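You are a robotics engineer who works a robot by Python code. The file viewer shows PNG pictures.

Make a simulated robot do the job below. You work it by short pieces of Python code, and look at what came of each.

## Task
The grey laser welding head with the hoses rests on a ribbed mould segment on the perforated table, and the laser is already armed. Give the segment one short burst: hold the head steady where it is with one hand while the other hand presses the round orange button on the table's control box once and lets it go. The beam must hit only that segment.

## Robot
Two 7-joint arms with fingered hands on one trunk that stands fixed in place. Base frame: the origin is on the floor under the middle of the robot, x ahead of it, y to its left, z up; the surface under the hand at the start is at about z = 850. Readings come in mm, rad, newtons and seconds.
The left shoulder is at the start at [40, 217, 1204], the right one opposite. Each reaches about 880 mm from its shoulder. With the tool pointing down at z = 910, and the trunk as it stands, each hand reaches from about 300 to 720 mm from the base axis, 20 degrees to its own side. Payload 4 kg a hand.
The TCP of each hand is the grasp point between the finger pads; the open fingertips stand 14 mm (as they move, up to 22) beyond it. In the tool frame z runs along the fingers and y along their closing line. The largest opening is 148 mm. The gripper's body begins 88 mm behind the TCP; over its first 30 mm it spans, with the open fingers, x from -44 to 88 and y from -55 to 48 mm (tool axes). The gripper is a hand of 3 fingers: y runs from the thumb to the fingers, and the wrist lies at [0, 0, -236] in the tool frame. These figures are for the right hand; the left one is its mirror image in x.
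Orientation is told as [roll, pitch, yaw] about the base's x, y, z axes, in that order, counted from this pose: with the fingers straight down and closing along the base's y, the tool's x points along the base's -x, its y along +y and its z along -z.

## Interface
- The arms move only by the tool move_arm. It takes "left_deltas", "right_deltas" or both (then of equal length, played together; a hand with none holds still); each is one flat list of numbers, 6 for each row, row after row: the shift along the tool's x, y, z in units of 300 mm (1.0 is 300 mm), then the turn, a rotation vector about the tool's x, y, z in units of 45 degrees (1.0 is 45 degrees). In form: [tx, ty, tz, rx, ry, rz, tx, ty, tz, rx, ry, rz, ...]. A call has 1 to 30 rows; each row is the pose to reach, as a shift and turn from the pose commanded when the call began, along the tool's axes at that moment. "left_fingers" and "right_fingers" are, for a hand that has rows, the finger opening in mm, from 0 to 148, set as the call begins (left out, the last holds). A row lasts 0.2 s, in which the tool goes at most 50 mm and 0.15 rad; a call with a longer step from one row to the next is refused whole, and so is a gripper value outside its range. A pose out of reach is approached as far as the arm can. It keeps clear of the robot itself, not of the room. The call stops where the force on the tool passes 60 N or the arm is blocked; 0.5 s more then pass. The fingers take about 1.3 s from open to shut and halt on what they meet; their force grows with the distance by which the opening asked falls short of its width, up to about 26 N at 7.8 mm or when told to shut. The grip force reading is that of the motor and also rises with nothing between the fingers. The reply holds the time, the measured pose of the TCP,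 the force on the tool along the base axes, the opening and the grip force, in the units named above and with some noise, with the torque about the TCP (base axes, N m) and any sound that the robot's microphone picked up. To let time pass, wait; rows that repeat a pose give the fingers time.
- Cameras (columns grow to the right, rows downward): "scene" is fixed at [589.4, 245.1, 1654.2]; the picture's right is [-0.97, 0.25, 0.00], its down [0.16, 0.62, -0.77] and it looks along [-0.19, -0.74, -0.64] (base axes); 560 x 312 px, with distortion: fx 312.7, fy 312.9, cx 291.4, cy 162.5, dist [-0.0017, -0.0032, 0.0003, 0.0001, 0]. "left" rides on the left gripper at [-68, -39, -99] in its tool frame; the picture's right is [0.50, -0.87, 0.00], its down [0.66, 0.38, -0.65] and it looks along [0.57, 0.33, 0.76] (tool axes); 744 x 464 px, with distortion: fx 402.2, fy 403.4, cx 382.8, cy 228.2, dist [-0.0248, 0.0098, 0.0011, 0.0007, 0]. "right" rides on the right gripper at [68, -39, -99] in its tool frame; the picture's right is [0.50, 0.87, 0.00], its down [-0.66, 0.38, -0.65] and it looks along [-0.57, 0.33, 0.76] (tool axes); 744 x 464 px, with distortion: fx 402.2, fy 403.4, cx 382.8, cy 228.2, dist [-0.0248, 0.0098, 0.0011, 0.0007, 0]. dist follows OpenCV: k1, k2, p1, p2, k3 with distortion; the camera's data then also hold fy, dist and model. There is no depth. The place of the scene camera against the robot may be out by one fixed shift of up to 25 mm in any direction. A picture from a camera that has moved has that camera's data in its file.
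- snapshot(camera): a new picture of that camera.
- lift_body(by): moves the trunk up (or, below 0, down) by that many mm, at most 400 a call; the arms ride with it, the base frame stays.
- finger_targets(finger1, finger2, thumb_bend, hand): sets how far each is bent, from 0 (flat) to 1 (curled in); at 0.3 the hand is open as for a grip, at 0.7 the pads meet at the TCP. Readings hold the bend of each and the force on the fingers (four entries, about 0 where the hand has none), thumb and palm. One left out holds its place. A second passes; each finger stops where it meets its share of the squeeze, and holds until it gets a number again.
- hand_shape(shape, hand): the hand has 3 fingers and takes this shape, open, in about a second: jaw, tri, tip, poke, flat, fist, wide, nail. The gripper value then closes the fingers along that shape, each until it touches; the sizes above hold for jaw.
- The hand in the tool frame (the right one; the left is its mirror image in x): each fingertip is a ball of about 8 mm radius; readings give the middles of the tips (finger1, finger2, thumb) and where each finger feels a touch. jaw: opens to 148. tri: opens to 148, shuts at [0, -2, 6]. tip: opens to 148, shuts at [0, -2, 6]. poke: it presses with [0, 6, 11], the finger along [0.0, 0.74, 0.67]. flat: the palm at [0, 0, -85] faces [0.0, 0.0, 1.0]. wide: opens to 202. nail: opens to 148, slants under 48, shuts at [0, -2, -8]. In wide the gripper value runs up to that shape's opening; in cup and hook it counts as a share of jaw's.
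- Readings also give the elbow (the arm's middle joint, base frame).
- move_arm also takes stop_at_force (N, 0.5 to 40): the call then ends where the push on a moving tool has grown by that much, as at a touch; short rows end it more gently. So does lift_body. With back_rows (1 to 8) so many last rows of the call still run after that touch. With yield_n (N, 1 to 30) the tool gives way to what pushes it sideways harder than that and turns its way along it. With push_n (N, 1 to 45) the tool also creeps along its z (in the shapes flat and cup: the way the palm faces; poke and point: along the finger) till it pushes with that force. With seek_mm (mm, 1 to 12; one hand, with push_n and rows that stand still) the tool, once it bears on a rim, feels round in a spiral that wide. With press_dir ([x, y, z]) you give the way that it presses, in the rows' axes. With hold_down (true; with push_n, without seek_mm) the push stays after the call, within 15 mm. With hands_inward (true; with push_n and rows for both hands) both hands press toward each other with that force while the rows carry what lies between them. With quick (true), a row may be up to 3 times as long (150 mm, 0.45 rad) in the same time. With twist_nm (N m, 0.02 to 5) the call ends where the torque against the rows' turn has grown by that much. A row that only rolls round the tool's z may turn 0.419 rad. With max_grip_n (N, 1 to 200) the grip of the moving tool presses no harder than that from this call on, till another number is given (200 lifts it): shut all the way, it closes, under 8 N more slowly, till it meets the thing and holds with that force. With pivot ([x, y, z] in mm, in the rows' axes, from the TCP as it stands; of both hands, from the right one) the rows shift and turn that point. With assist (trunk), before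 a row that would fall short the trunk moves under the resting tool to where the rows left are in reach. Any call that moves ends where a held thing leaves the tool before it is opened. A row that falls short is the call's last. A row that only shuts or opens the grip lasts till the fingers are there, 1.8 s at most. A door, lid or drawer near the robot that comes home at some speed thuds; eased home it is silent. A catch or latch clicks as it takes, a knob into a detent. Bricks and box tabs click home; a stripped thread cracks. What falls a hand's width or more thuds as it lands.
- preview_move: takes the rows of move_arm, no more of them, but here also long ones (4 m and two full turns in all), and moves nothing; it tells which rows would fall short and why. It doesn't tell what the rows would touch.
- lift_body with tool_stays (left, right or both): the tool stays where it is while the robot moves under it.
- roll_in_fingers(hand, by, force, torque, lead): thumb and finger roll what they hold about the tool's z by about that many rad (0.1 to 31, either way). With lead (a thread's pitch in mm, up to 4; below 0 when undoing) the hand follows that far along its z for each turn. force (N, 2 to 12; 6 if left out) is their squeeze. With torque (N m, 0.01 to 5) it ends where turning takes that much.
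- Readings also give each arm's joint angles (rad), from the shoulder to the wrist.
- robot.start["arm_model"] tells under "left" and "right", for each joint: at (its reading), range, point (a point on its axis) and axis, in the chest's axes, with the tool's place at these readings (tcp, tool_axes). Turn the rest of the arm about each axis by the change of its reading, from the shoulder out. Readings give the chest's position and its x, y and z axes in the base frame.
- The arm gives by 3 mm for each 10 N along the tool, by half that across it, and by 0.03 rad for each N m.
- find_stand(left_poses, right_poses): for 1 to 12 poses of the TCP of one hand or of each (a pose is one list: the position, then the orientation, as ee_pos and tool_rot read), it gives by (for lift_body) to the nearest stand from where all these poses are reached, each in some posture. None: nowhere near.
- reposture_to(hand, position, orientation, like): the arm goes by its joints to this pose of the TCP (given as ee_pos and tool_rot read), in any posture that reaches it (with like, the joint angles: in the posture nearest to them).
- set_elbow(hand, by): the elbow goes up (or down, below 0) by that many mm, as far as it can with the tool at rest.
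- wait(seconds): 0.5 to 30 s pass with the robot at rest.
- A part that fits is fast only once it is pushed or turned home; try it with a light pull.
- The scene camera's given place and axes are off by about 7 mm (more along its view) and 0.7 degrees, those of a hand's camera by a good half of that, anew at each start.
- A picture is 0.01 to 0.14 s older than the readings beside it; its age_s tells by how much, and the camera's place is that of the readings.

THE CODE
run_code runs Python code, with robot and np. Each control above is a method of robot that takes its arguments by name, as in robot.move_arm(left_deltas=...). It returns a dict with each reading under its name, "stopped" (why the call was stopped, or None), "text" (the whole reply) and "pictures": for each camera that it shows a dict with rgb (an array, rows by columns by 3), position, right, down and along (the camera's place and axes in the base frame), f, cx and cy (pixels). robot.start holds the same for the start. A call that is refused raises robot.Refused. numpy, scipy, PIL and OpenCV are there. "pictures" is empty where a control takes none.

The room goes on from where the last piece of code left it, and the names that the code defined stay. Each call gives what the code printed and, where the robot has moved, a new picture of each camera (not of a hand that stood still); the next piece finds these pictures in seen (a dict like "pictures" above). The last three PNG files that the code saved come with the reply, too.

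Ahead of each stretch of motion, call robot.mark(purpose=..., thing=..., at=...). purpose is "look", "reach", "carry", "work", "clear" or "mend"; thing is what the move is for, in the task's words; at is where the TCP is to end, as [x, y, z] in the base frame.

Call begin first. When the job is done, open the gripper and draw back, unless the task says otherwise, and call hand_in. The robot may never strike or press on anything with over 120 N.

Request:
begin()

```text
The code runs in /workdir/runs/start0.
clock: 0.0
left_ee_pos: [451.9, -20.1, 1262.6]
left_tool_rot: [0.002, 0.001, 0.0]
left_ft_force: [0.1, 0.1, 0.0]
left_ft_torque: [-0.01, -0.02, -0.01]
left_grip_width: 148.0
left_gripper_force: 0.1
left_shape: jaw
left_bend: [0.3, 0.3, 0.3]
left_finger forces: [0.1, 0.0, 0.0, 0.0, 0.0, 0.0]
left_fingertips: [[-70.7, 40.7, 6.3], [71.5, 41.1, 6.0], [0.7, -81.7, 5.9]]
left_joint angles: [2.225, 0.105, -1.613, 1.271, -1.744, 2.224, -1.145]
left_elbow: [334.1, 225.2, 1426.8]
right_ee_pos: [397.5, -434.8, 1225.9]
right_tool_rot: [0.001, 0.001, -0.001]
right_ft_force: [0.1, -0.2, 0.0]
right_ft_torque: [-0.01, 0.0, 0.01]
right_grip_width: 147.9
right_gripper_force: 0.1
right_shape: jaw
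right_bend: [0.3, 0.3, 0.3]
right_finger forces: [0.0, 0.1, 0.0, 0.1, 0.1, 0.1]
right_fingertips: [[71.6, 41.2, 5.9], [-71.3, 41.1, 5.8], [0.5, -81.7, 6.5]]
right_joint angles: [-0.211, 2.274, 0.367, 1.637, -1.517, 1.946, 1.225]
right_elbow: [120.3, -485.1, 1437.5]
trunk travel left (down, up): [-375.0, 131.0]
chest position: [3.8, -2.6, 1202.6]
chest axes: [[1.0, 0.0, -0.0038], [0.0, 1.0, 0.0019], [0.0038, -0.0019, 1.0]]
at 0 s; pictures: scene, right, left
```

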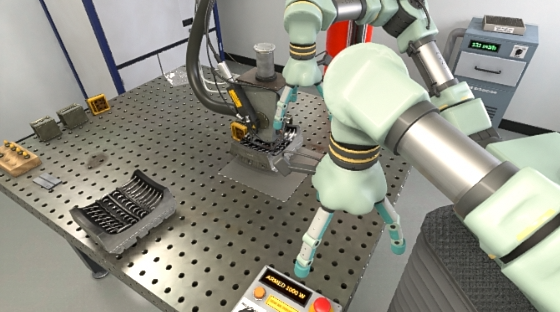

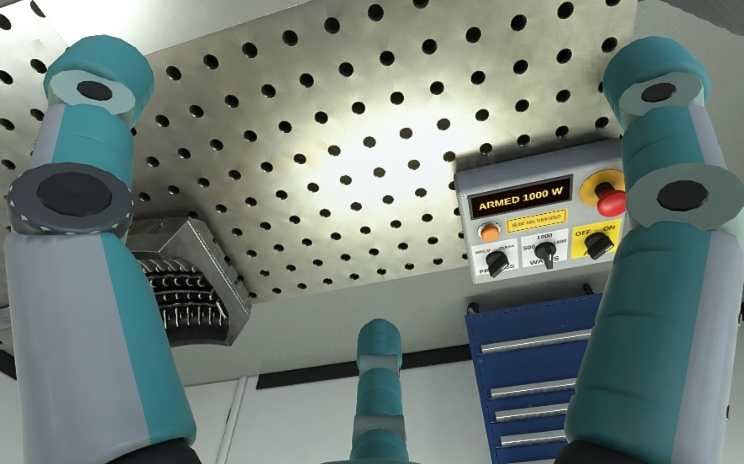

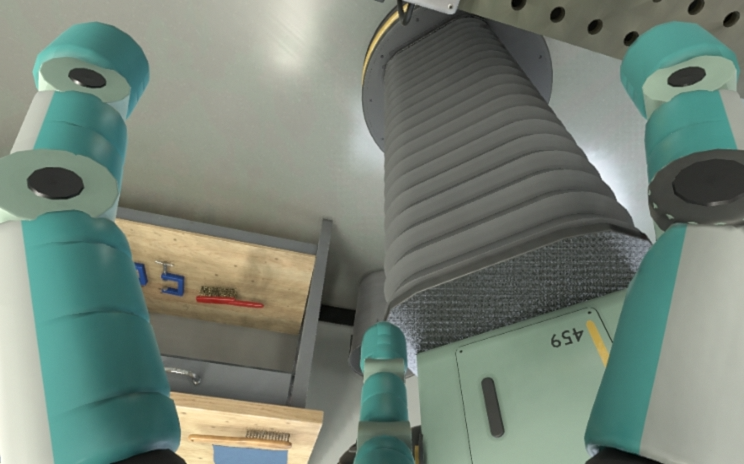

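```python
from PIL import Image
import cv2, json
print(robot.start.keys())
P=robot.start['pictures']
for k,v in P.items():
    print(k,{a:(b if a!='rgb' else b.shape) for a,b in v.items()})
def up(img,box,s,name):
    im=Image.fromarray(img).crop(box); im=im.resize((im.width*s,im.height*s),Image.LANCZOS); im.save(name)
up(P['scene']['rgb'],(0,0,560,312),3,'scene.png')
up(P['scene']['rgb'],(170,20,350,220),6,'scene_c.png')
up(P['left']['rgb'],(0,0,744,464),2,'left.png')
print(robot.start['arm_model'])
```

```text
dict_keys(['stopped', 'text', 'clock', 'left_ee_pos', 'left_tool_rot', 'left_ft_force', 'left_ft_torque', 'left_grip_width', 'left_gripper_force', 'left_shape', 'left_bend', 'left_finger forces', 'left_fingertips', 'left_joint angles', 'left_elbow', 'right_ee_pos', 'right_tool_rot', 'right_ft_force', 'right_ft_torque', 'right_grip_width', 'right_gripper_force', 'right_shape', 'right_bend', 'right_finger forces', 'right_fingertips', 'right_joint angles', 'right_elbow', 'trunk travel left (down, up)', 'chest position', 'chest axes', 'pictures', 'arm_model'])
scene {'position': array([ 589.4,  245.1, 1654.2]), 'right': array([-0.9689,  0.2476,  0.    ]), 'down': array([ 0.159 ,  0.6224, -0.7664]), 'along': array([-0.1897, -0.7425, -0.6424]), 'f': 312.7, 'cx': 291.4, 'cy': 162.5, 'fy': 312.9, 'dist': array([-0.0017, -0.0032,  0.0003,  0.0001,  0.    ]), 'model': 'radial', 'age_s': 0.042, 'rgb': (312, 560, 3)}
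right {'position': array([ 328.2, -473.6, 1324.9]), 'right': array([-0.4979,  0.8672,  0.0021]), 'down': array([0.6567, 0.3755, 0.654 ]), 'along': array([ 0.5664,  0.3271, -0.7564]), 'f': 402.2, 'cx': 382.8, 'cy': 228.2, 'fy': 403.4, 'dist': array([-0.0248,  0.0098,  0.0011,  0.0007,  0.    ]), 'model': 'radial', 'age_s': 0.032, 'rgb': (464, 744, 3)}
left {'position': array([ 520.2,  -61.8, 1362.1]), 'right': array([-0.4989, -0.8667, -0.0014]), 'down': array([-0.6553,  0.3762,  0.655 ]), 'along': array([-0.5672,  0.3276, -0.7556]), 'f': 402.2, 'cx': 382.8, 'cy': 228.2, 'fy': 403.4, 'dist': array([-0.0248,  0.0098,  0.0011,  0.0007,  0.    ]), 'model': 'radial', 'age_s': 0.033, 'rgb': (464, 744, 3)}
{'left': {'at': [2.22477, 0.10437, -1.61338, 1.27008, -1.74428, 2.22425, -1.14459], 'range': [[-1.15192, 2.96706], [-0.40143, 2.56563], [-2.56563, 2.56563], [0.03491, 2.51327], [-2.86234, 2.86234], [-2.86234, 2.86234], [-3.00197, 3.00197]], 'point': [[35.4, 148.7, 0.7], [35.4, 218.8, 0.5], [121.7, 230.4, 67.1], [326.2, 227.4, 223.5], [377.7, 157.7, 259.4], [441.3, -15.7, 299.1], [441.7, -15.8, 244.1]], 'axis': [[0.0, -1.0, 0.0019], [-0.6113, 0.0015, 0.7914], [-0.7871, -0.1053, -0.6078], [0.6072, 0.0408, -0.7935], [-0.3367, 0.9178, -0.2104], [0.3547, 0.7898, 0.5004], [-0.0067, 0.0027, 1.0]], 'slides': [False, False, False, False, False, False, False], 'tcp': [442.9, -16.3, 63.4], 'tool_axes': [[-1.0, 0.0, -0.0067], [0.0001, 1.0, -0.0027], [0.0067, -0.0027, -1.0]]}, 'right': {'at': [-0.21136, 2.27486, 0.36582, 1.63764, -1.51669, 1.94639, 1.22452], 'range': [[-1.15192, 2.96706], [-0.40143, 2.56563], [-2.56563, 2.56563], [0.03491, 2.51327], [-2.86234, 2.86234], [-2.86234, 2.86234], [-3.00197, 3.00197]], 'point': [[35.4, -144.1, 1.2], [35.4, -214.3, 1.4], [50.1, -297.7, 70.9], [113.3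, -485.3, 235.5], [204.5, -482.6, 257.4], [385.6, -429.3, 263.3], [386.0, -429.4, 208.3]], 'axis': [[0.0, -1.0, 0.0019], [-0.9785, 0.0004, 0.2061], [0.1334, -0.761, 0.6348], [-0.2034, 0.6059, 0.7691], [0.9589, 0.2821, 0.0313], [0.2989, 0.8127, -0.5003], [0.0075, -0.0028, -1.0]], 'slides': [False, False, False, False, False, False, False], 'tcp': [387.4, -429.9, 27.7], 'tool_axes': [[-1.0, 0.0016, -0.0075], [0.0016, 1.0, -0.0028], [0.0075, -0.0028, -1.0]]}}
at 0 s; pictures: scene.png, scene_c.png, left.png
```

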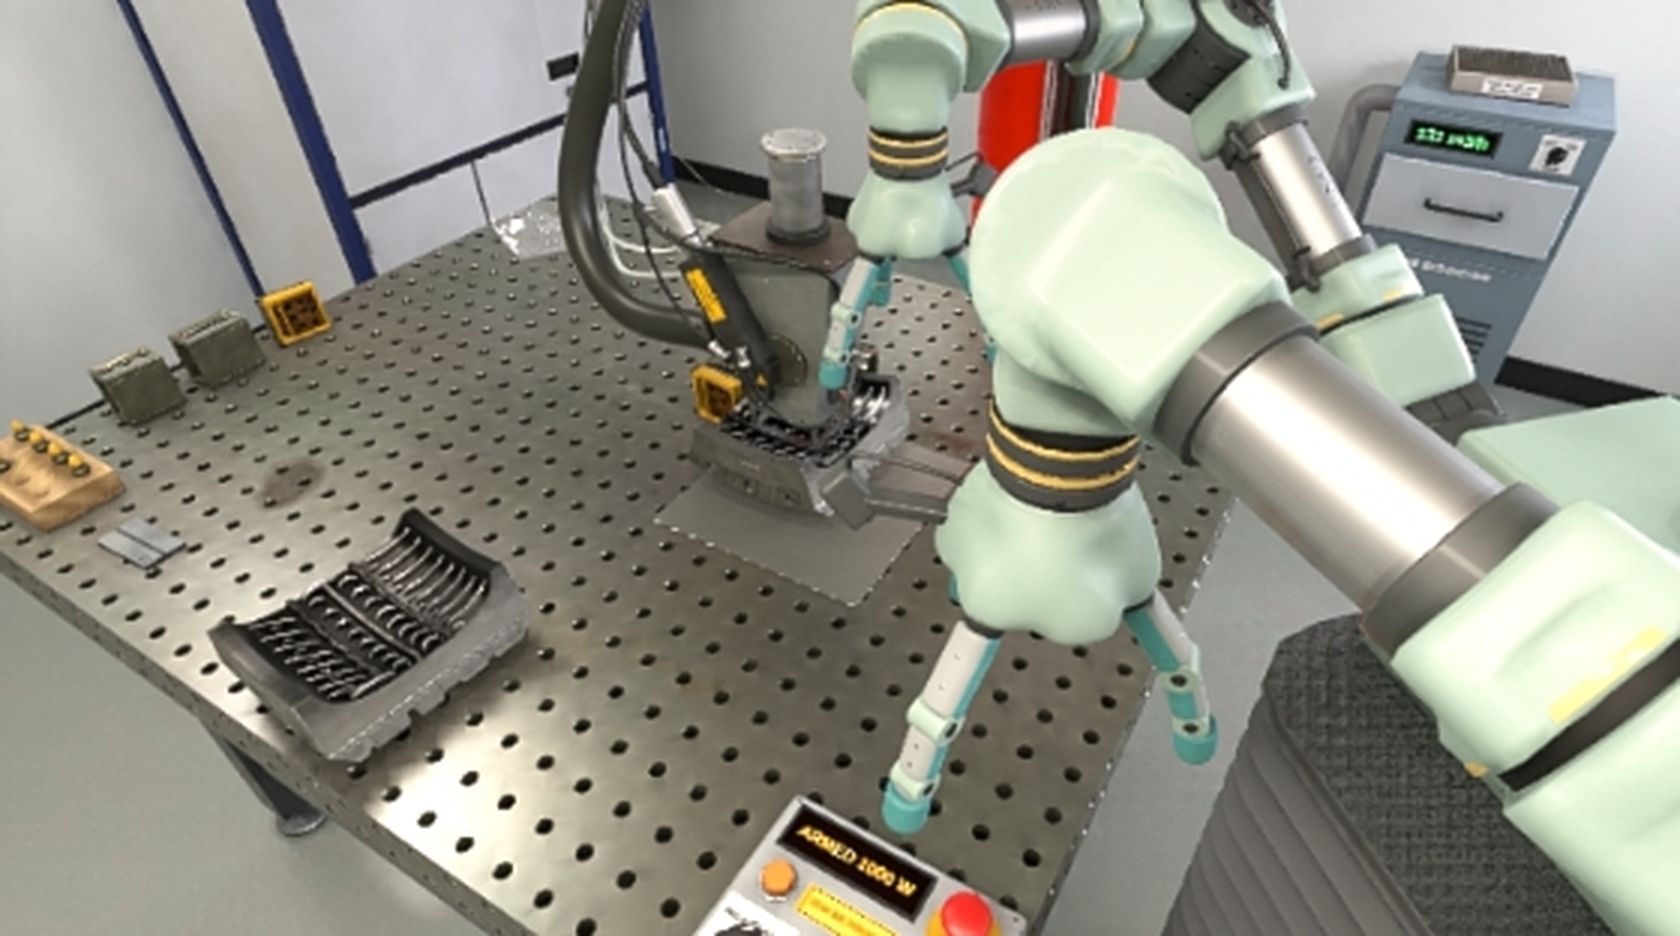

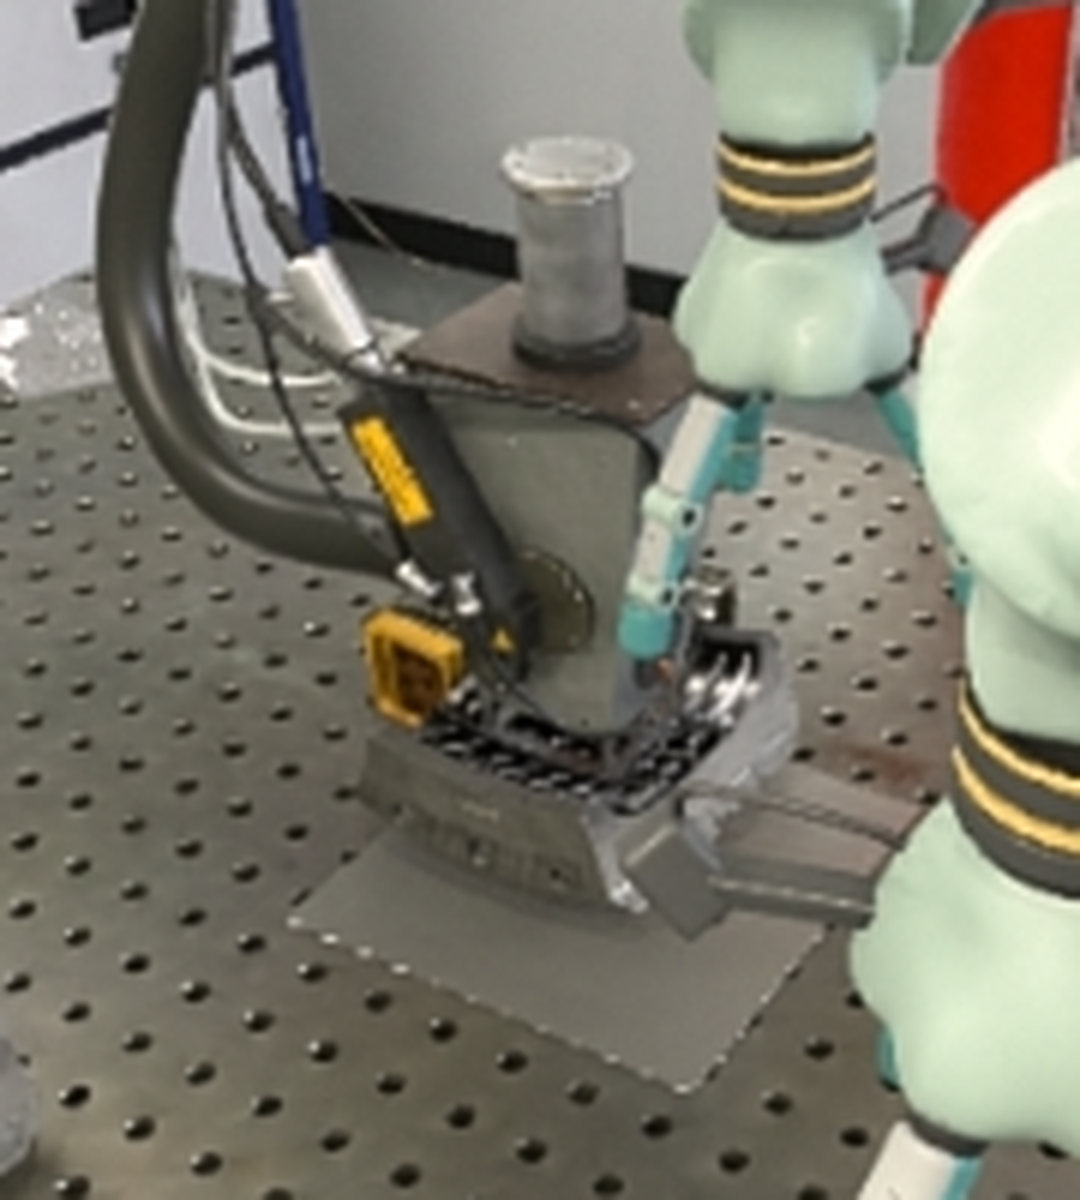

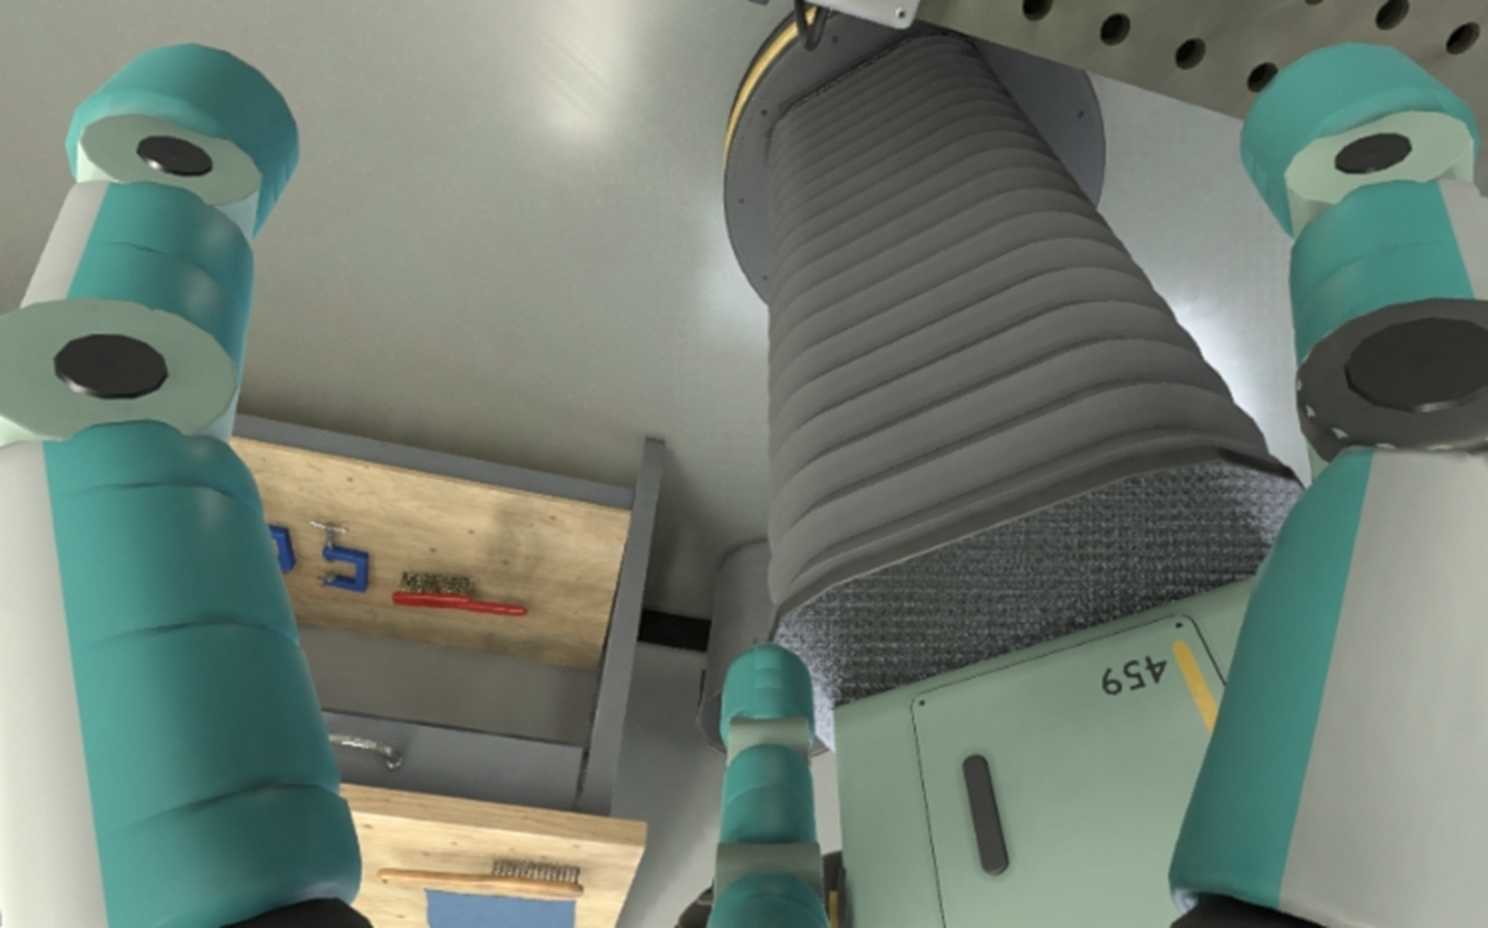

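```python
def ray(c,u,v):
    K=np.array([[c['f'],0,c['cx']],[0,c.get('fy',c['f']),c['cy']],[0,0,1]])
    p=cv2.undistortPoints(np.array([[[u,v]]],float),K,np.array(c['dist'],float))[0,0]
    d=np.array(c['right'])*p[0]+np.array(c['down'])*p[1]+np.array(c['along'])
    return np.array(c['position'],float),d/np.linalg.norm(d)
def onz(c,u,v,z):
    o,d=ray(c,u,v); return o+d*(z-o[2])/d[2]
def tri(*obs):
    A=np.zeros((3,3));b=np.zeros(3);R=[]
    for c,u,v in obs:
        o,d=ray(c,u,v);M=np.eye(3)-np.outer(d,d);A+=M;b+=M@o;R.append((o,M))
    p=np.linalg.solve(A,b);return p,[round(float(np.linalg.norm(M@(p-o))),1) for o,M in R]
def proj(c,p):
    p=np.atleast_2d(np.array(p,float))-c['position']
    q=np.stack([p@c['right'],p@c['down'],p@c['along']],1)
    K=np.array([[c['f'],0,c['cx']],[0,c.get('fy',c['f']),c['cy']],[0,0,1]])
    return cv2.projectPoints(q,np.zeros(3),np.zeros(3),K,np.array(c['dist'],float))[0][:,0]
np.set_printoptions(precision=1,suppress=True)
S=P['scene'];Rc=P['right'];Lc=P['left']
print('button',tri((S,259.3,292.5),(Rc,490,233)))
print('estop',tri((S,322,304.5),(Rc,612,204)))
for n,(u,v) in dict(plate1=(218,173.5),plate2=(284,201.5),seg=(274,171)).items(): print(n,onz(S,u,v,850))
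for z in (900,950,1000,1050,1100,1150,1200,1250): print(z,onz(S,264.5,47,z),onz(S,266,77,z),onz(S,266,143,z))
up(Rc['rgb'],(440,120,660,300),6,'box.png')
up(S['rgb'],(220,250,350,312),8,'box_s.png')
up(Rc['rgb'],(0,0,744,464),2,'right.png')
```

```text
button (array([ 573.6, -155.1,  902.9]), [3.5, 3.5])
estop (array([441. , -74.8, 932. ]), [6.8, 6.8])
plate1 [ 641.5 -690.6  850. ]
plate2 [ 429.2 -485.9  850. ]
seg [ 430.  -651.4  850. ]
900 [  243.  -1840.7   900. ] [  320.3 -1380.    900. ] [ 436.1 -771.4  900. ]
950 [  266.  -1702.4   950. ] [  338.2 -1272.3   950. ] [ 446.2 -704.   950. ]
1000 [  288.9 -1564.2  1000. ] [  356.  -1164.5  1000. ] [ 456.4 -636.6 1000. ]
1050 [  311.9 -1425.9  1050. ] [  373.9 -1056.8  1050. ] [ 466.6 -569.2 1050. ]
1100 [  334.9 -1287.6  1100. ] [ 391.7 -949.1 1100. ] [ 476.7 -501.8 1100. ]
1150 [  357.8 -1149.3  1150. ] [ 409.5 -841.3 1150. ] [ 486.9 -434.4 1150. ]
1200 [  380.8 -1011.   1200. ] [ 427.4 -733.6 1200. ] [ 497.1 -367.  1200. ]
1250 [ 403.8 -872.8 1250. ] [ 445.2 -625.8 1250. ] [ 507.2 -299.7 1250. ]
at 0 s; pictures: box.png, box_s.png, right.png
```

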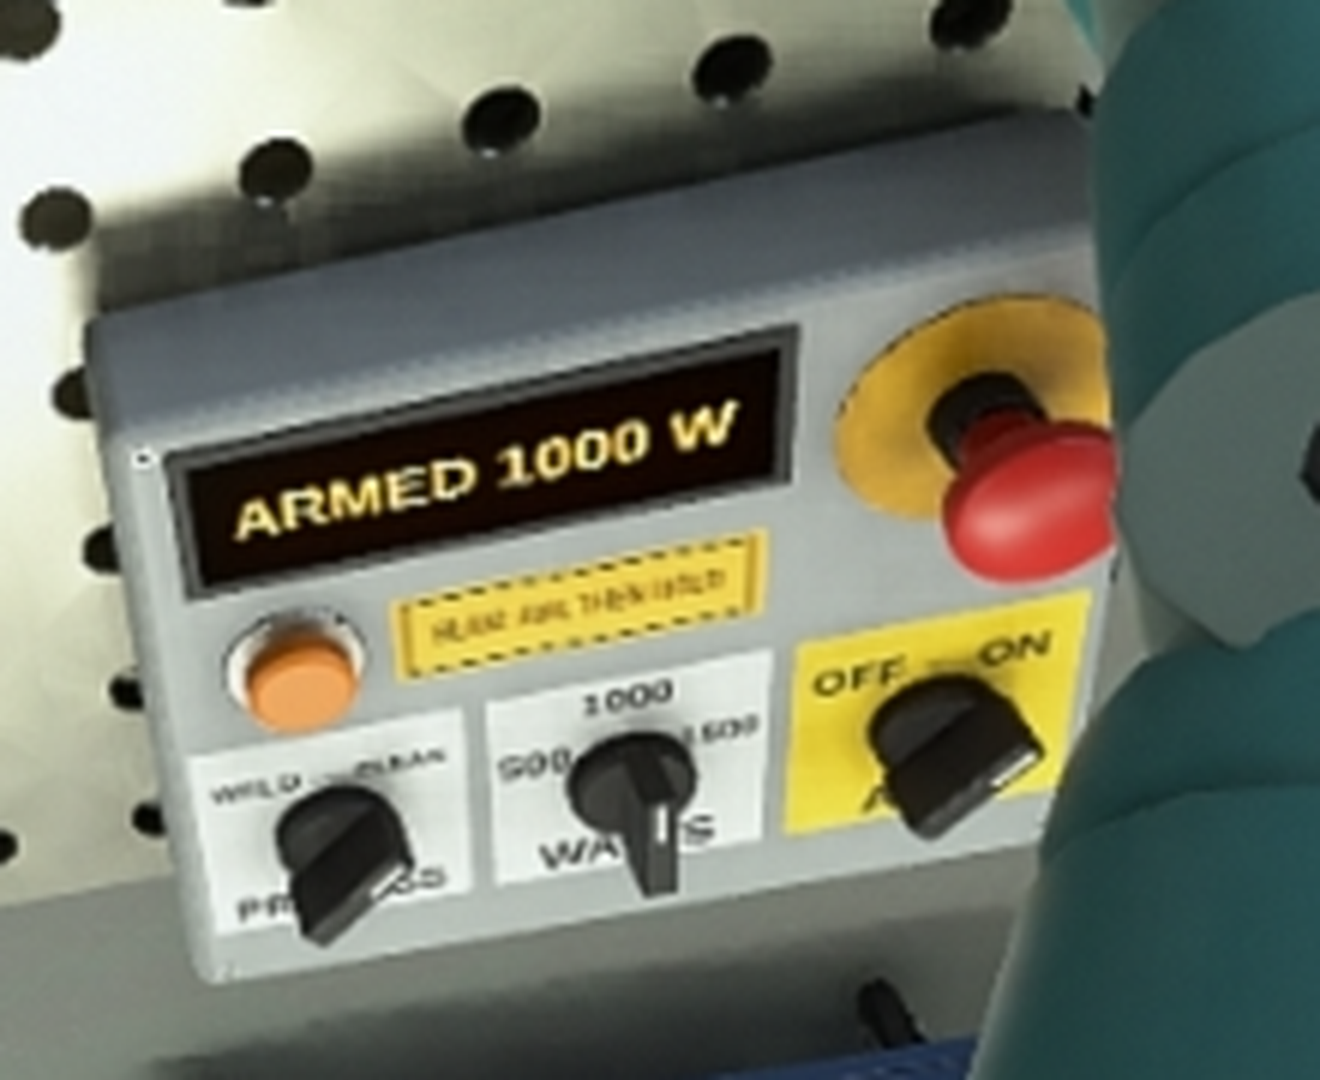

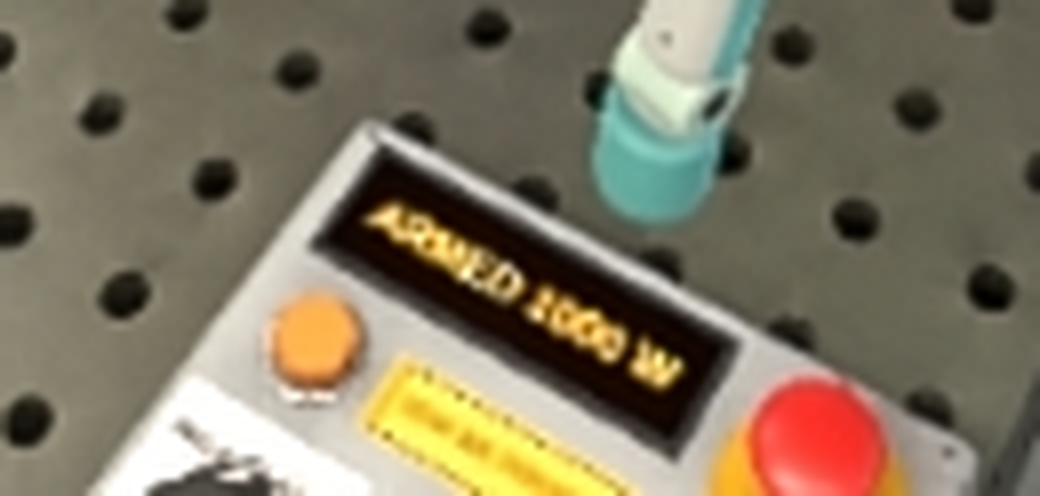

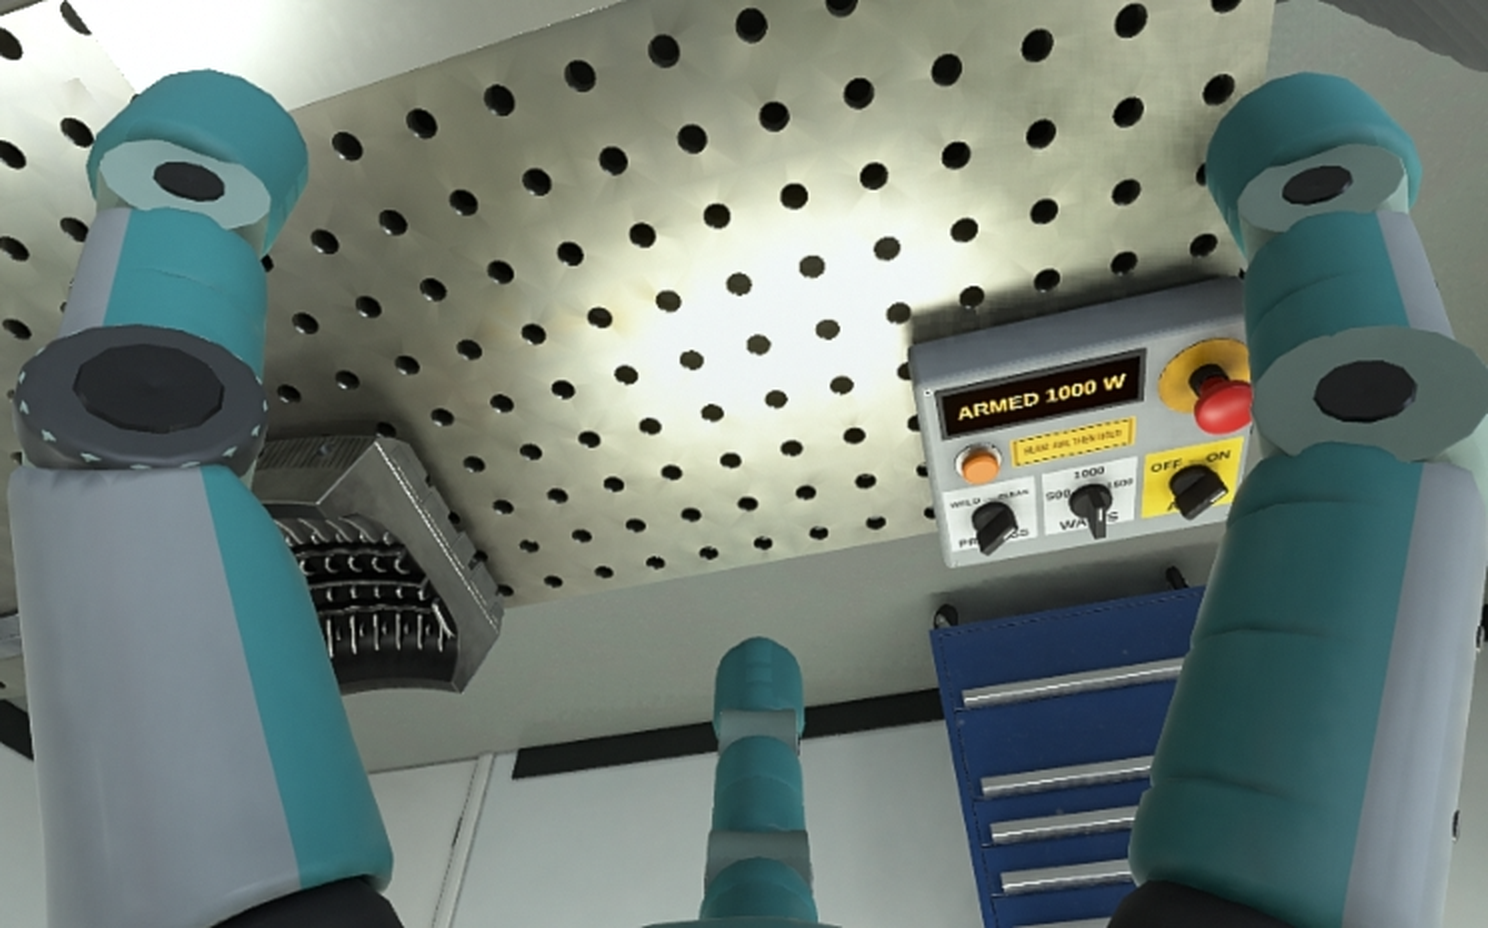

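```python
r=robot.snapshot(camera='scene'); print(r.keys(), r['pictures'].keys())
def avg(cam,n=8):
    ims=[]
    for i in range(n):
        r=robot.snapshot(camera=cam); c=r['pictures'][cam]; ims.append(c['rgb'].astype(float))
    c=dict(c); c['rgb']=np.clip(np.mean(ims,0),0,255).astype(np.uint8); return c
S0=avg('scene',12); R0=avg('right',6)
def upg(img,box,s,name,gamma=0.75,step=10):
    im=(255*(img/255.)**gamma).astype(np.uint8)
    im=Image.fromarray(im).crop(box); im=im.resize((im.width*s,im.height*s),Image.BICUBIC)
    from PIL import ImageDraw
    d=ImageDraw.Draw(im)
    for u in range((box[0]//step+1)*step,box[2],step):
        x=(u-box[0]+.5)*s; d.line([x,0,x,8],fill=(255,0,0)); d.text((x+2,8),str(u),fill=(255,0,0))
    for v in range((box[1]//step+1)*step,box[3],step):
        y=(v-box[1]+.5)*s; d.line([0,y,8,y],fill=(255,0,0)); d.text((10,y-5),str(v),fill=(255,0,0))
    im.save(name)
upg(S0['rgb'],(205,30,325,130),10,'a.png')
upg(S0['rgb'],(205,105,325,205),10,'b.png')
upg(S0['rgb'],(60,160,190,265),9,'c.png')
```

```text
dict_keys(['stopped', 'text', 'taken', 'pictures']) dict_keys(['scene'])
at 0 s; pictures: a.png, b.png, c.png
```

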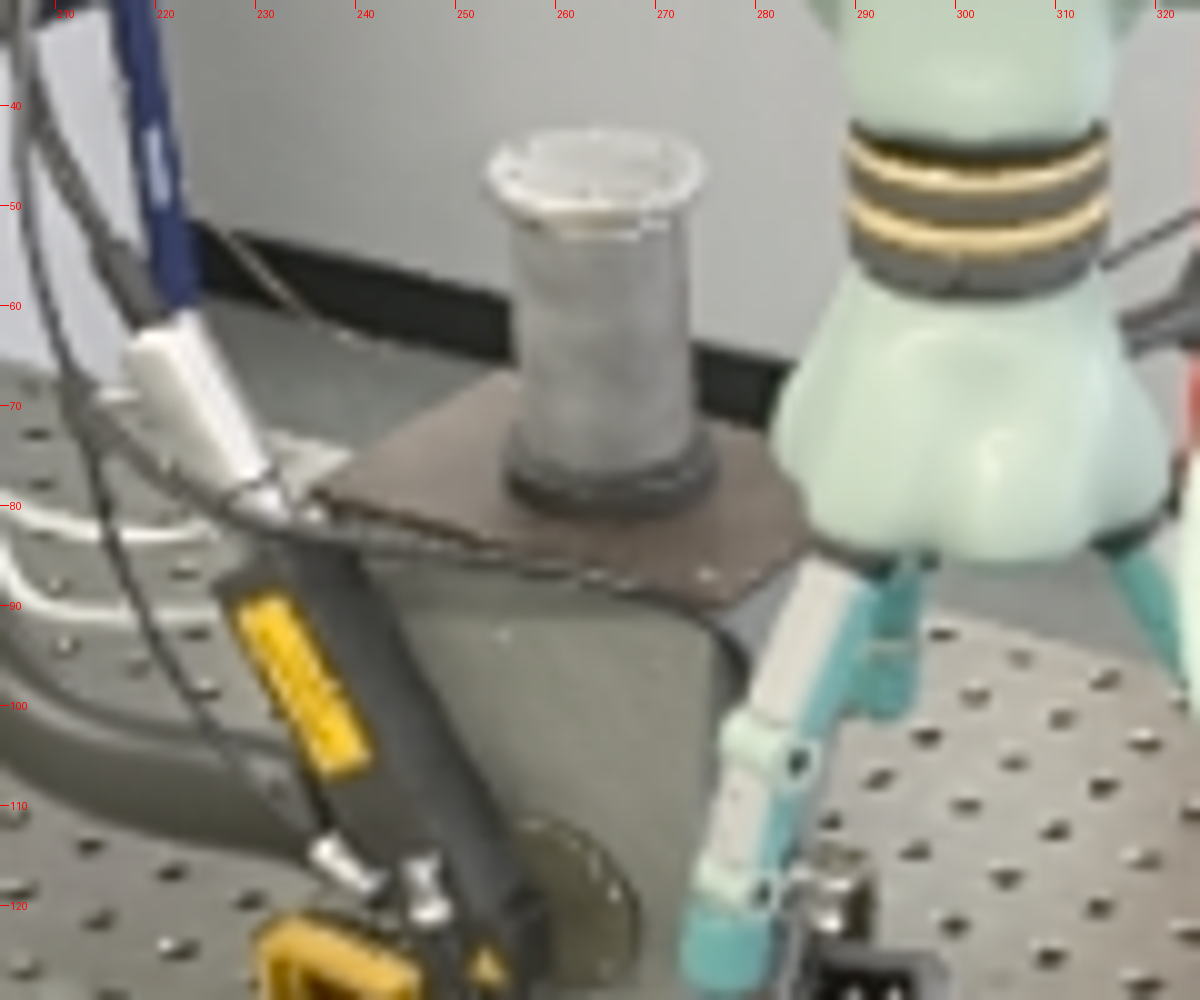

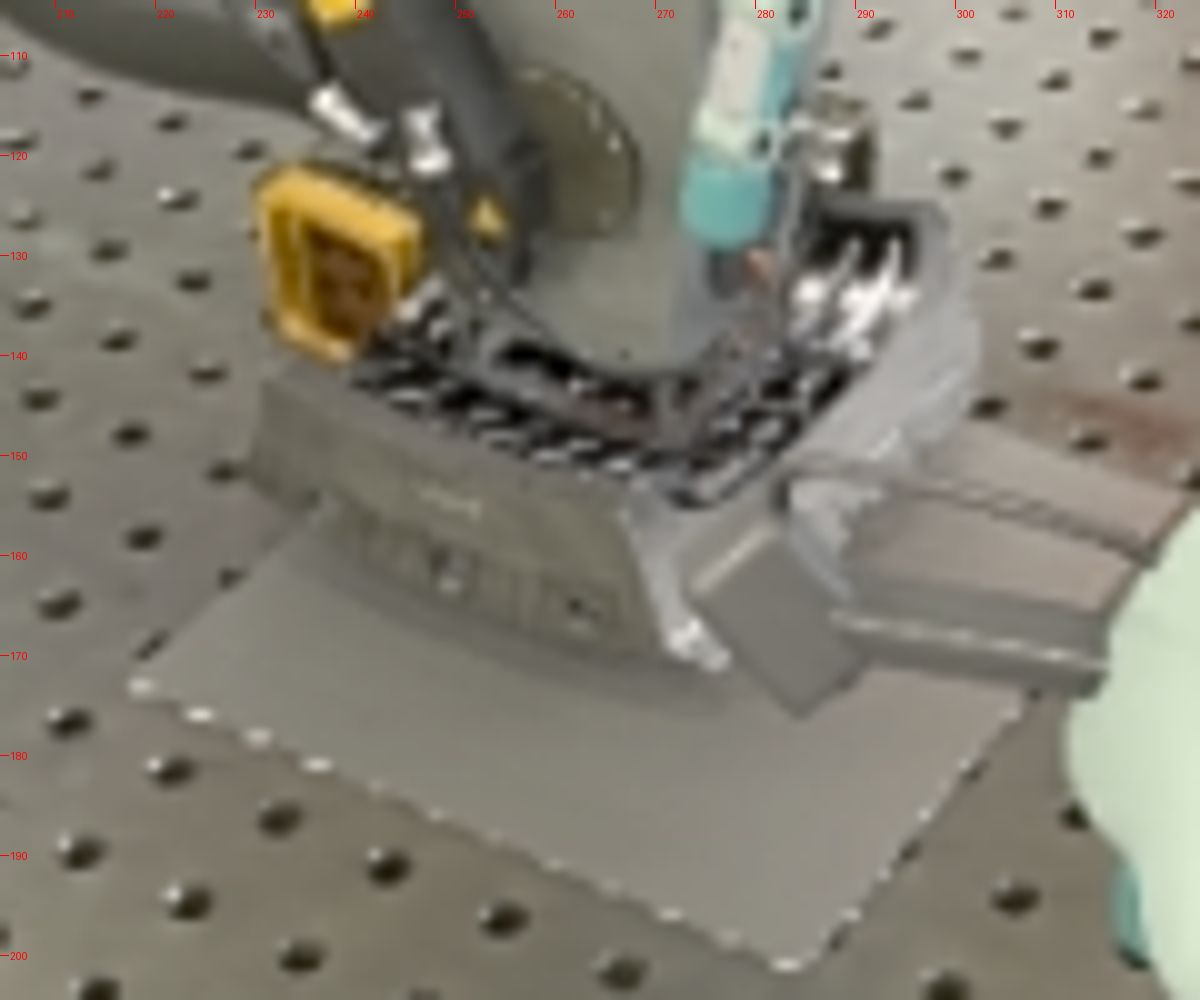

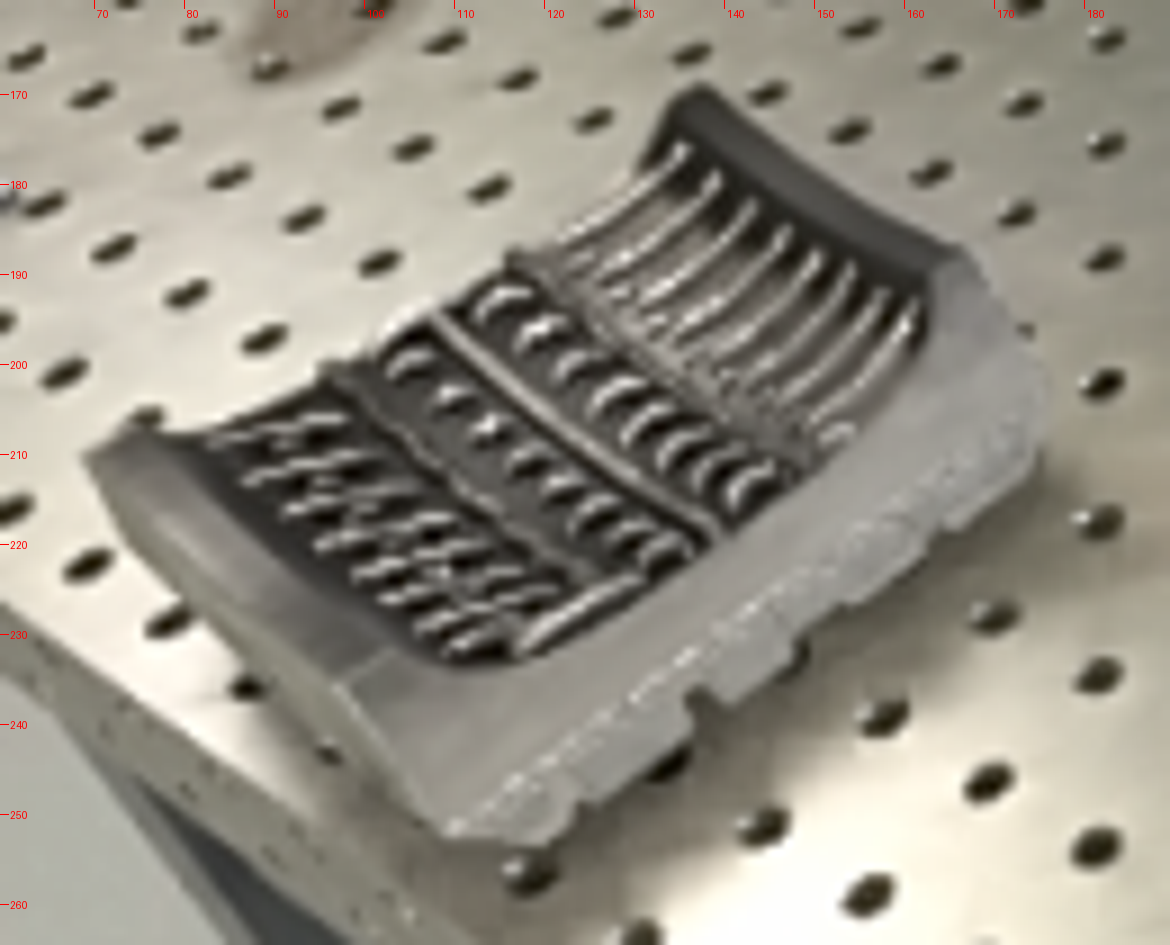

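```python
def holes(c,k=15,thr=0.55,amin=6,amax=900):
    g=cv2.cvtColor(c['rgb'],cv2.COLOR_RGB2GRAY)
    bg=cv2.medianBlur(g,k).astype(float)
    m=((g<thr*bg)&(bg>60)).astype(np.uint8)
    n,lab,st,ce=cv2.connectedComponentsWithStats(m)
    return np.array([ce[i] for i in range(1,n) if amin<=st[i,4]<=amax and st[i,4]>0.55*st[i,2]*st[i,3] and max(st[i,2],st[i,3])<2.2*min(st[i,2],st[i,3])])
hs=holes(S0,15,0.6,6,80); hr=holes(R0,41,0.6,30,400)
ps=np.array([onz(S0,u,v,850) for u,v in hs]); pr=np.array([onz(R0,u,v,850) for u,v in hr])
import matplotlib; matplotlib.use('Agg'); import matplotlib.pyplot as plt
# top view
def top(c,z,xr=(200,1200),yr=(-1200,100),s=1):
    xs=np.arange(xr[1],xr[0],-1/s); ys=np.arange(yr[1],yr[0],-1/s)
    X,Y=np.meshgrid(xs,ys,indexing='ij'); Pw=np.stack([X.ravel(),Y.ravel(),np.full(X.size,z)],1)
    p=Pw-c['position']; q=np.stack([p@c['right'],p@c['down'],p@c['along']],1)
    x=q[:,0]/q[:,2];y=q[:,1]/q[:,2];r2=x*x+y*y;k1,k2,p1,p2,_=c['dist']
    f=1+k1*r2+k2*r2*r2
    u=(x*f+2*p1*x*y+p2*(r2+2*x*x))*c['f']+c['cx'];v=(y*f+p1*(r2+2*y*y)+2*p2*x*y)*c['fy']+c['cy']
    u[(q[:,2]<0)|(r2>2.5)]=-100
    return cv2.remap(c['rgb'],u.reshape(X.shape).astype('f4'),v.reshape(X.shape).astype('f4'),cv2.INTER_CUBIC)
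fig,ax=plt.subplots(figsize=(14,11)); ax.imshow(top(S0,850),extent=(100,-1200,200,1200)); ax.plot(pr[:,1],pr[:,0],'r+'); ax.set_xlim(100,-1200);ax.set_ylim(200,1200); plt.tight_layout(); plt.savefig('a.png')
from scipy.spatial import cKDTree
for p in (ps,pr):
    d,i=cKDTree(p).query(p,2); d=d[:,1]; print(np.median(d[(d>40)&(d<60)]),len(d))
for nm,st in (('right',robot.start),('left',robot.start)):
    for t in st[nm+'_fingertips']:
        w=np.array(st[nm+'_ee_pos'])+np.array(t)*[-1,1,-1]; print(nm,w,proj(S0,w))
```

```text
Traceback (most recent call last):
  File "code4", line 10, in <module>
    import matplotlib; matplotlib.use('Agg'); import matplotlib.pyplot as plt
    ^^^^^^^^^^^^^^^^^
ModuleNotFoundError: No module named 'matplotlib'
at 0 s; pictures: none, as the robot has not moved
```

```python
def top(c,z,xr=(200,1200),yr=(-1200,100),s=1):
    xs=np.arange(xr[1],xr[0],-1/s); ys=np.arange(yr[1],yr[0],-1/s)
    X,Y=np.meshgrid(xs,ys,indexing='ij'); Pw=np.stack([X.ravel(),Y.ravel(),np.full(X.size,z)],1)
    p=Pw-c['position']; q=np.stack([p@c['right'],p@c['down'],p@c['along']],1)
    x=q[:,0]/q[:,2];y=q[:,1]/q[:,2];r2=x*x+y*y;k1,k2,p1,p2,_=c['dist']
    f=1+k1*r2+k2*r2*r2
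    u=(x*f+2*p1*x*y+p2*(r2+2*x*x))*c['f']+c['cx'];v=(y*f+p1*(r2+2*y*y)+2*p2*x*y)*c['fy']+c['cy']
    u[(q[:,2]<0)|(r2>2.5)]=-100
    return cv2.remap(c['rgb'],u.reshape(X.shape).astype('f4'),v.reshape(X.shape).astype('f4'),cv2.INTER_CUBIC)
T=top(S0,850).copy()
for p in pr: cv2.drawMarker(T,(int(100-p[1]),int(1200-p[0])),(255,0,0),cv2.MARKER_CROSS,8)
for x in range(300,1200,100): cv2.putText(T,str(x),(0,1200-x),0,0.5,(255,255,0))
for y in range(-1100,100,100): cv2.putText(T,str(y),(100-y,15),0,0.5,(255,255,0))
Image.fromarray(T).save('a.png')
from scipy.spatial import cKDTree
for p in (ps,pr):
    d,i=cKDTree(p).query(p,2); d=d[:,1]; print(np.median(d[(d>40)&(d<60)]),len(d))
for nm,st in (('right',robot.start),('left',robot.start)):
    for t in st[nm+'_fingertips']:
        w=np.array(st[nm+'_ee_pos'])+np.array(t)*[-1,1,-1]; print(nm,w,proj(S0,w))
```

```text
49.580916760572165 186
48.696127812253984 98
right [ 325.9 -393.6 1220. ] [[329.2 121. ]]
right [ 468.8 -393.7 1220.1] [[274.8 128.6]]
right [ 397.  -516.5 1219.4] [[290.6 101.7]]
left [ 522.6   20.6 1256.3] [[298.  273.7]]
left [ 380.4   21.  1256.6] [[391. 252.]]
left [ 451.2 -101.8 1256.7] [[319.2 201.2]]
at 0 s; pictures: a.png
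```

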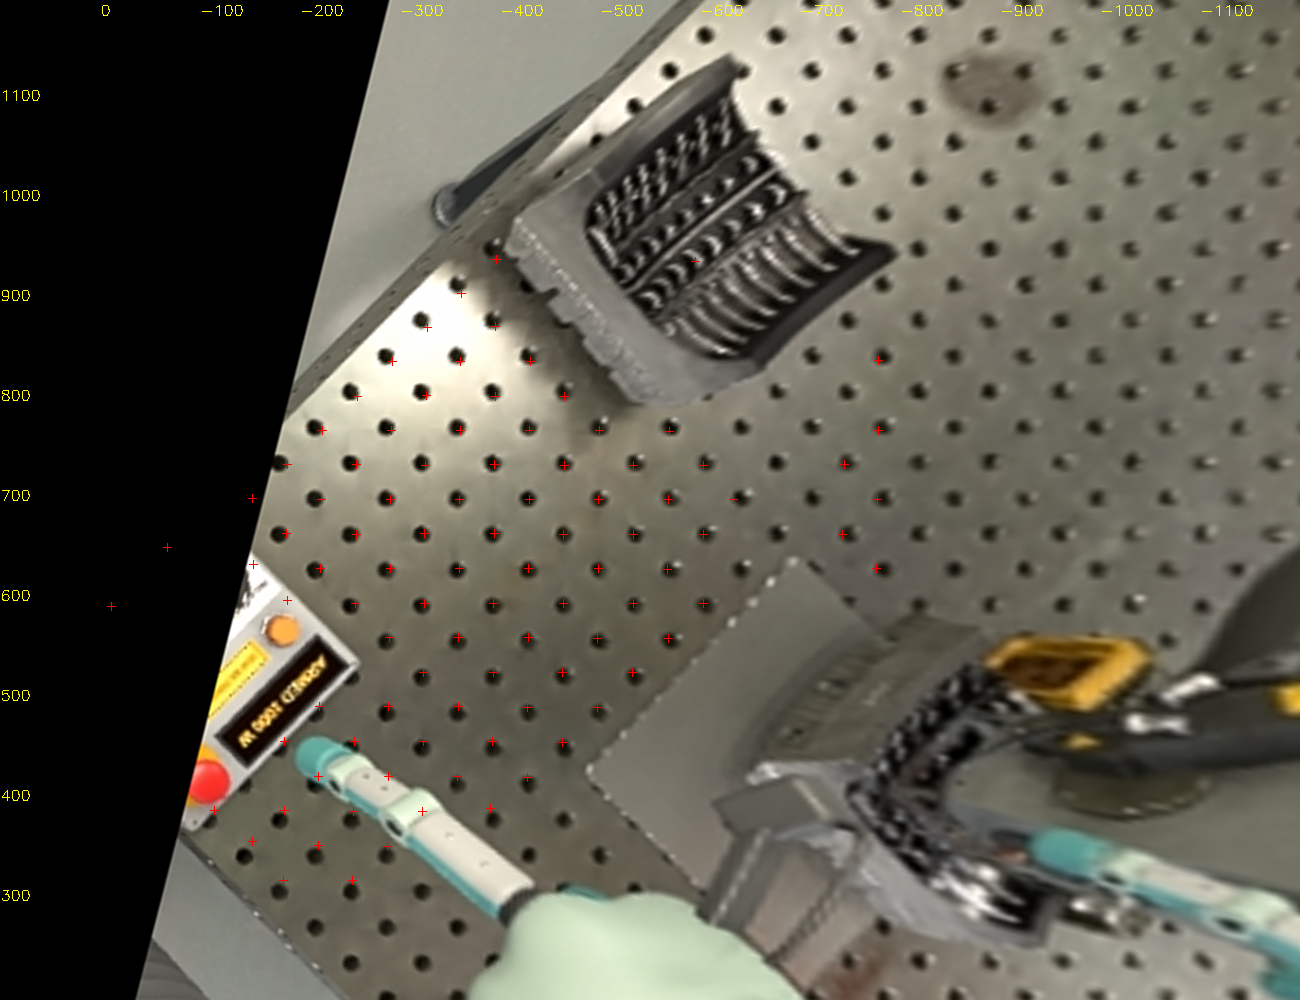

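```python
from scipy.spatial.transform import Rotation as Rot, Slerp
R0m=np.diag([-1.,1,-1])
def rpy2R(r): return Rot.from_euler('xyz',r).as_matrix()@R0m
def R2rpy(R): return Rot.from_matrix(R@R0m.T).as_euler('xyz')
def unit(v): v=np.array(v,float); return v/np.linalg.norm(v)
def sideR(az,dip,roll=0):
    az,dip=np.radians([az,dip]); z=np.array([np.cos(az)*np.cos(dip),np.sin(az)*np.cos(dip),-np.sin(dip)])
    y=unit(np.cross(z,[0,0,1])); x=np.cross(y,z); return np.stack([x,y,z],1)@Rot.from_euler('z',roll,degrees=True).as_matrix()
def leanR(az,lean,yaw):
    az=np.radians(az); h=np.array([np.cos(az),np.sin(az),0]); ax=np.cross([0,0,-1],h)
    return Rot.from_rotvec(ax*np.radians(lean)).as_matrix()@Rot.from_euler('z',yaw,degrees=True).as_matrix()@R0m
cmd={h:(np.array(robot.start[h+'_ee_pos'],float),rpy2R([0,0,0])) for h in('left','right')}
def rows(h,poses):
    p0,Ra=cmd[h]; out=[]
    for p,R in poses: out+=list(Ra.T@(p-p0)/300)+list(Rot.from_matrix(Ra.T@R).as_rotvec()/(np.pi/4))
    return [float(x) for x in out]
def ease(n):
    t=np.linspace(0,1,n+1); v=np.minimum(1,np.minimum((t[:-1]+t[1:])/2,1-(t[:-1]+t[1:])/2)/0.2+0.15); s=np.cumsum(v); return s/s[-1]
def path(h,p1,R1,n,via=None):
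    p0,Ra=cmd[h]; p1=np.array(p1,float); sl=Slerp([0,1],Rot.from_matrix([Ra,R1])); out=[]
    for s in ease(n):
        s=min(s,1.)
        p=p0+(p1-p0)*s if via is None else (1-s)**2*p0+2*s*(1-s)*np.array(via,float)+s*s*p1
        out.append((p,sl(s).as_matrix()))
    return out
def camat(h,p,R):
    m=np.array([1,1,1]) if h=='right' else np.array([-1,1,1])
    c=dict(R0); c['position']=p+R@(np.array([68,-39,-99])*m)
    c['along']=R@(unit([-.567,.327,.756])*m); c['down']=R@(unit([-.656,.377,-.654])*m); c['right']=np.cross(c['down'],c['along']); return c
H=np.array([409,-841,1205.])
for p,az,dip in (((290,-680,1260),-52,10),((290,-680,1290),-52,15),((290,-680,1300),-52,5),((270,-690,1290),-45,10)):
    p=np.array(p,float);R=sideR(az,dip);c=camat('right',p,R)
    print(p,az,dip,proj(c,[H+[0,0,60],H-[0,0,55],[430,-770,920]]).tolist(), np.degrees(Rot.from_matrix(cmd['right'][1].T@R).magnitude()))
pr_=path('right',(290,-680,1290),sideR(-52,10),26)
r=robot.preview_move(right_deltas=rows('right',pr_)); print(r['text'])
r=robot.preview_move(right_deltas=rows('right',pr_+[(H,sideR(-52,5))])); print(r['text'])
B=np.array([573.6,-155.1,903.])
for yaw in (0,30,55):
    RL=leanR(-35,25,yaw)
    r=robot.preview_move(left_deltas=rows('left',path('left',B+[-20,15,110],RL,20)+[(B,RL)])); print(yaw,r['text'])
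```

```text
[ 290. -680. 1260.] -52 10 [[420.72335213502436, -20.037407148353623], [343.7900708619673, 111.673808187493], [201.49423312193304, 260.64405613068334]] 140.75618103497604
[ 290. -680. 1290.] -52 15 [[410.2884071468386, -2.894894587570519], [339.8793150502407, 114.294500455846], [209.27266482539184, 244.9827145821743]] 139.29642728290824
[ 290. -680. 1300.] -52 5 [[376.7935218535571, 56.66999474681336], [314.8007876389655, 166.4212950717362], [182.4951207385623, 306.2821337551701]] 142.28674910391513
[ 270. -690. 1290.] -45 10 [[400.7703457773715, 20.836803552746062], [333.4722734589407, 134.78783965516268], [199.58980793134373, 263.63589919480063]] 145.90642558533983
right hand would fall short: row 25, 26 (row 25: joint 5 at its end (1 is at the shoulder); short by 5.0 mm and 0.052 rad; another posture of the arm reaches the last pose; with assist the robot looks for a place from which the rows are in reach)
right fingertips at the last pose, as now bent (base frame): [[266.0, -718.0, 1360.0], [251.0, -698.0, 1220.0], [356.0, -633.0, 1290.0]]
right hand would fall short: row 25, 26, 27 (row 25: joint 5 at its end (1 is at the shoulder); short by 5.0 mm and 0.052 rad; another posture of the arm reaches the last pose; with assist the robot looks for a place from which the rows are in reach)
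right fingertips at the last pose, as now bent (base frame): [[381.0, -874.0, 1277.0], [374.0, -865.0, 1135.0], [475.0, -794.0, 1206.0]]
0 every row is in reach
left fingertips at the last pose, as now bent (base frame): [[643.0, -113.0, 913.0], [510.0, -120.0, 864.0], [571.0, -236.0, 919.0]]
30 every row is in reach
left fingertips at the last pose, as now bent (base frame): [[616.0, -86.0, 896.0], [498.0, -160.0, 870.0], [610.0, -223.0, 930.0]]
55 every row is in reach
left fingertips at the last pose, as now bent (base frame): [[585.0, -77.0, 881.0], [504.0, -193.0, 881.0], [636.0, -199.0, 933.0]]
at 0 s; pictures: scene
```

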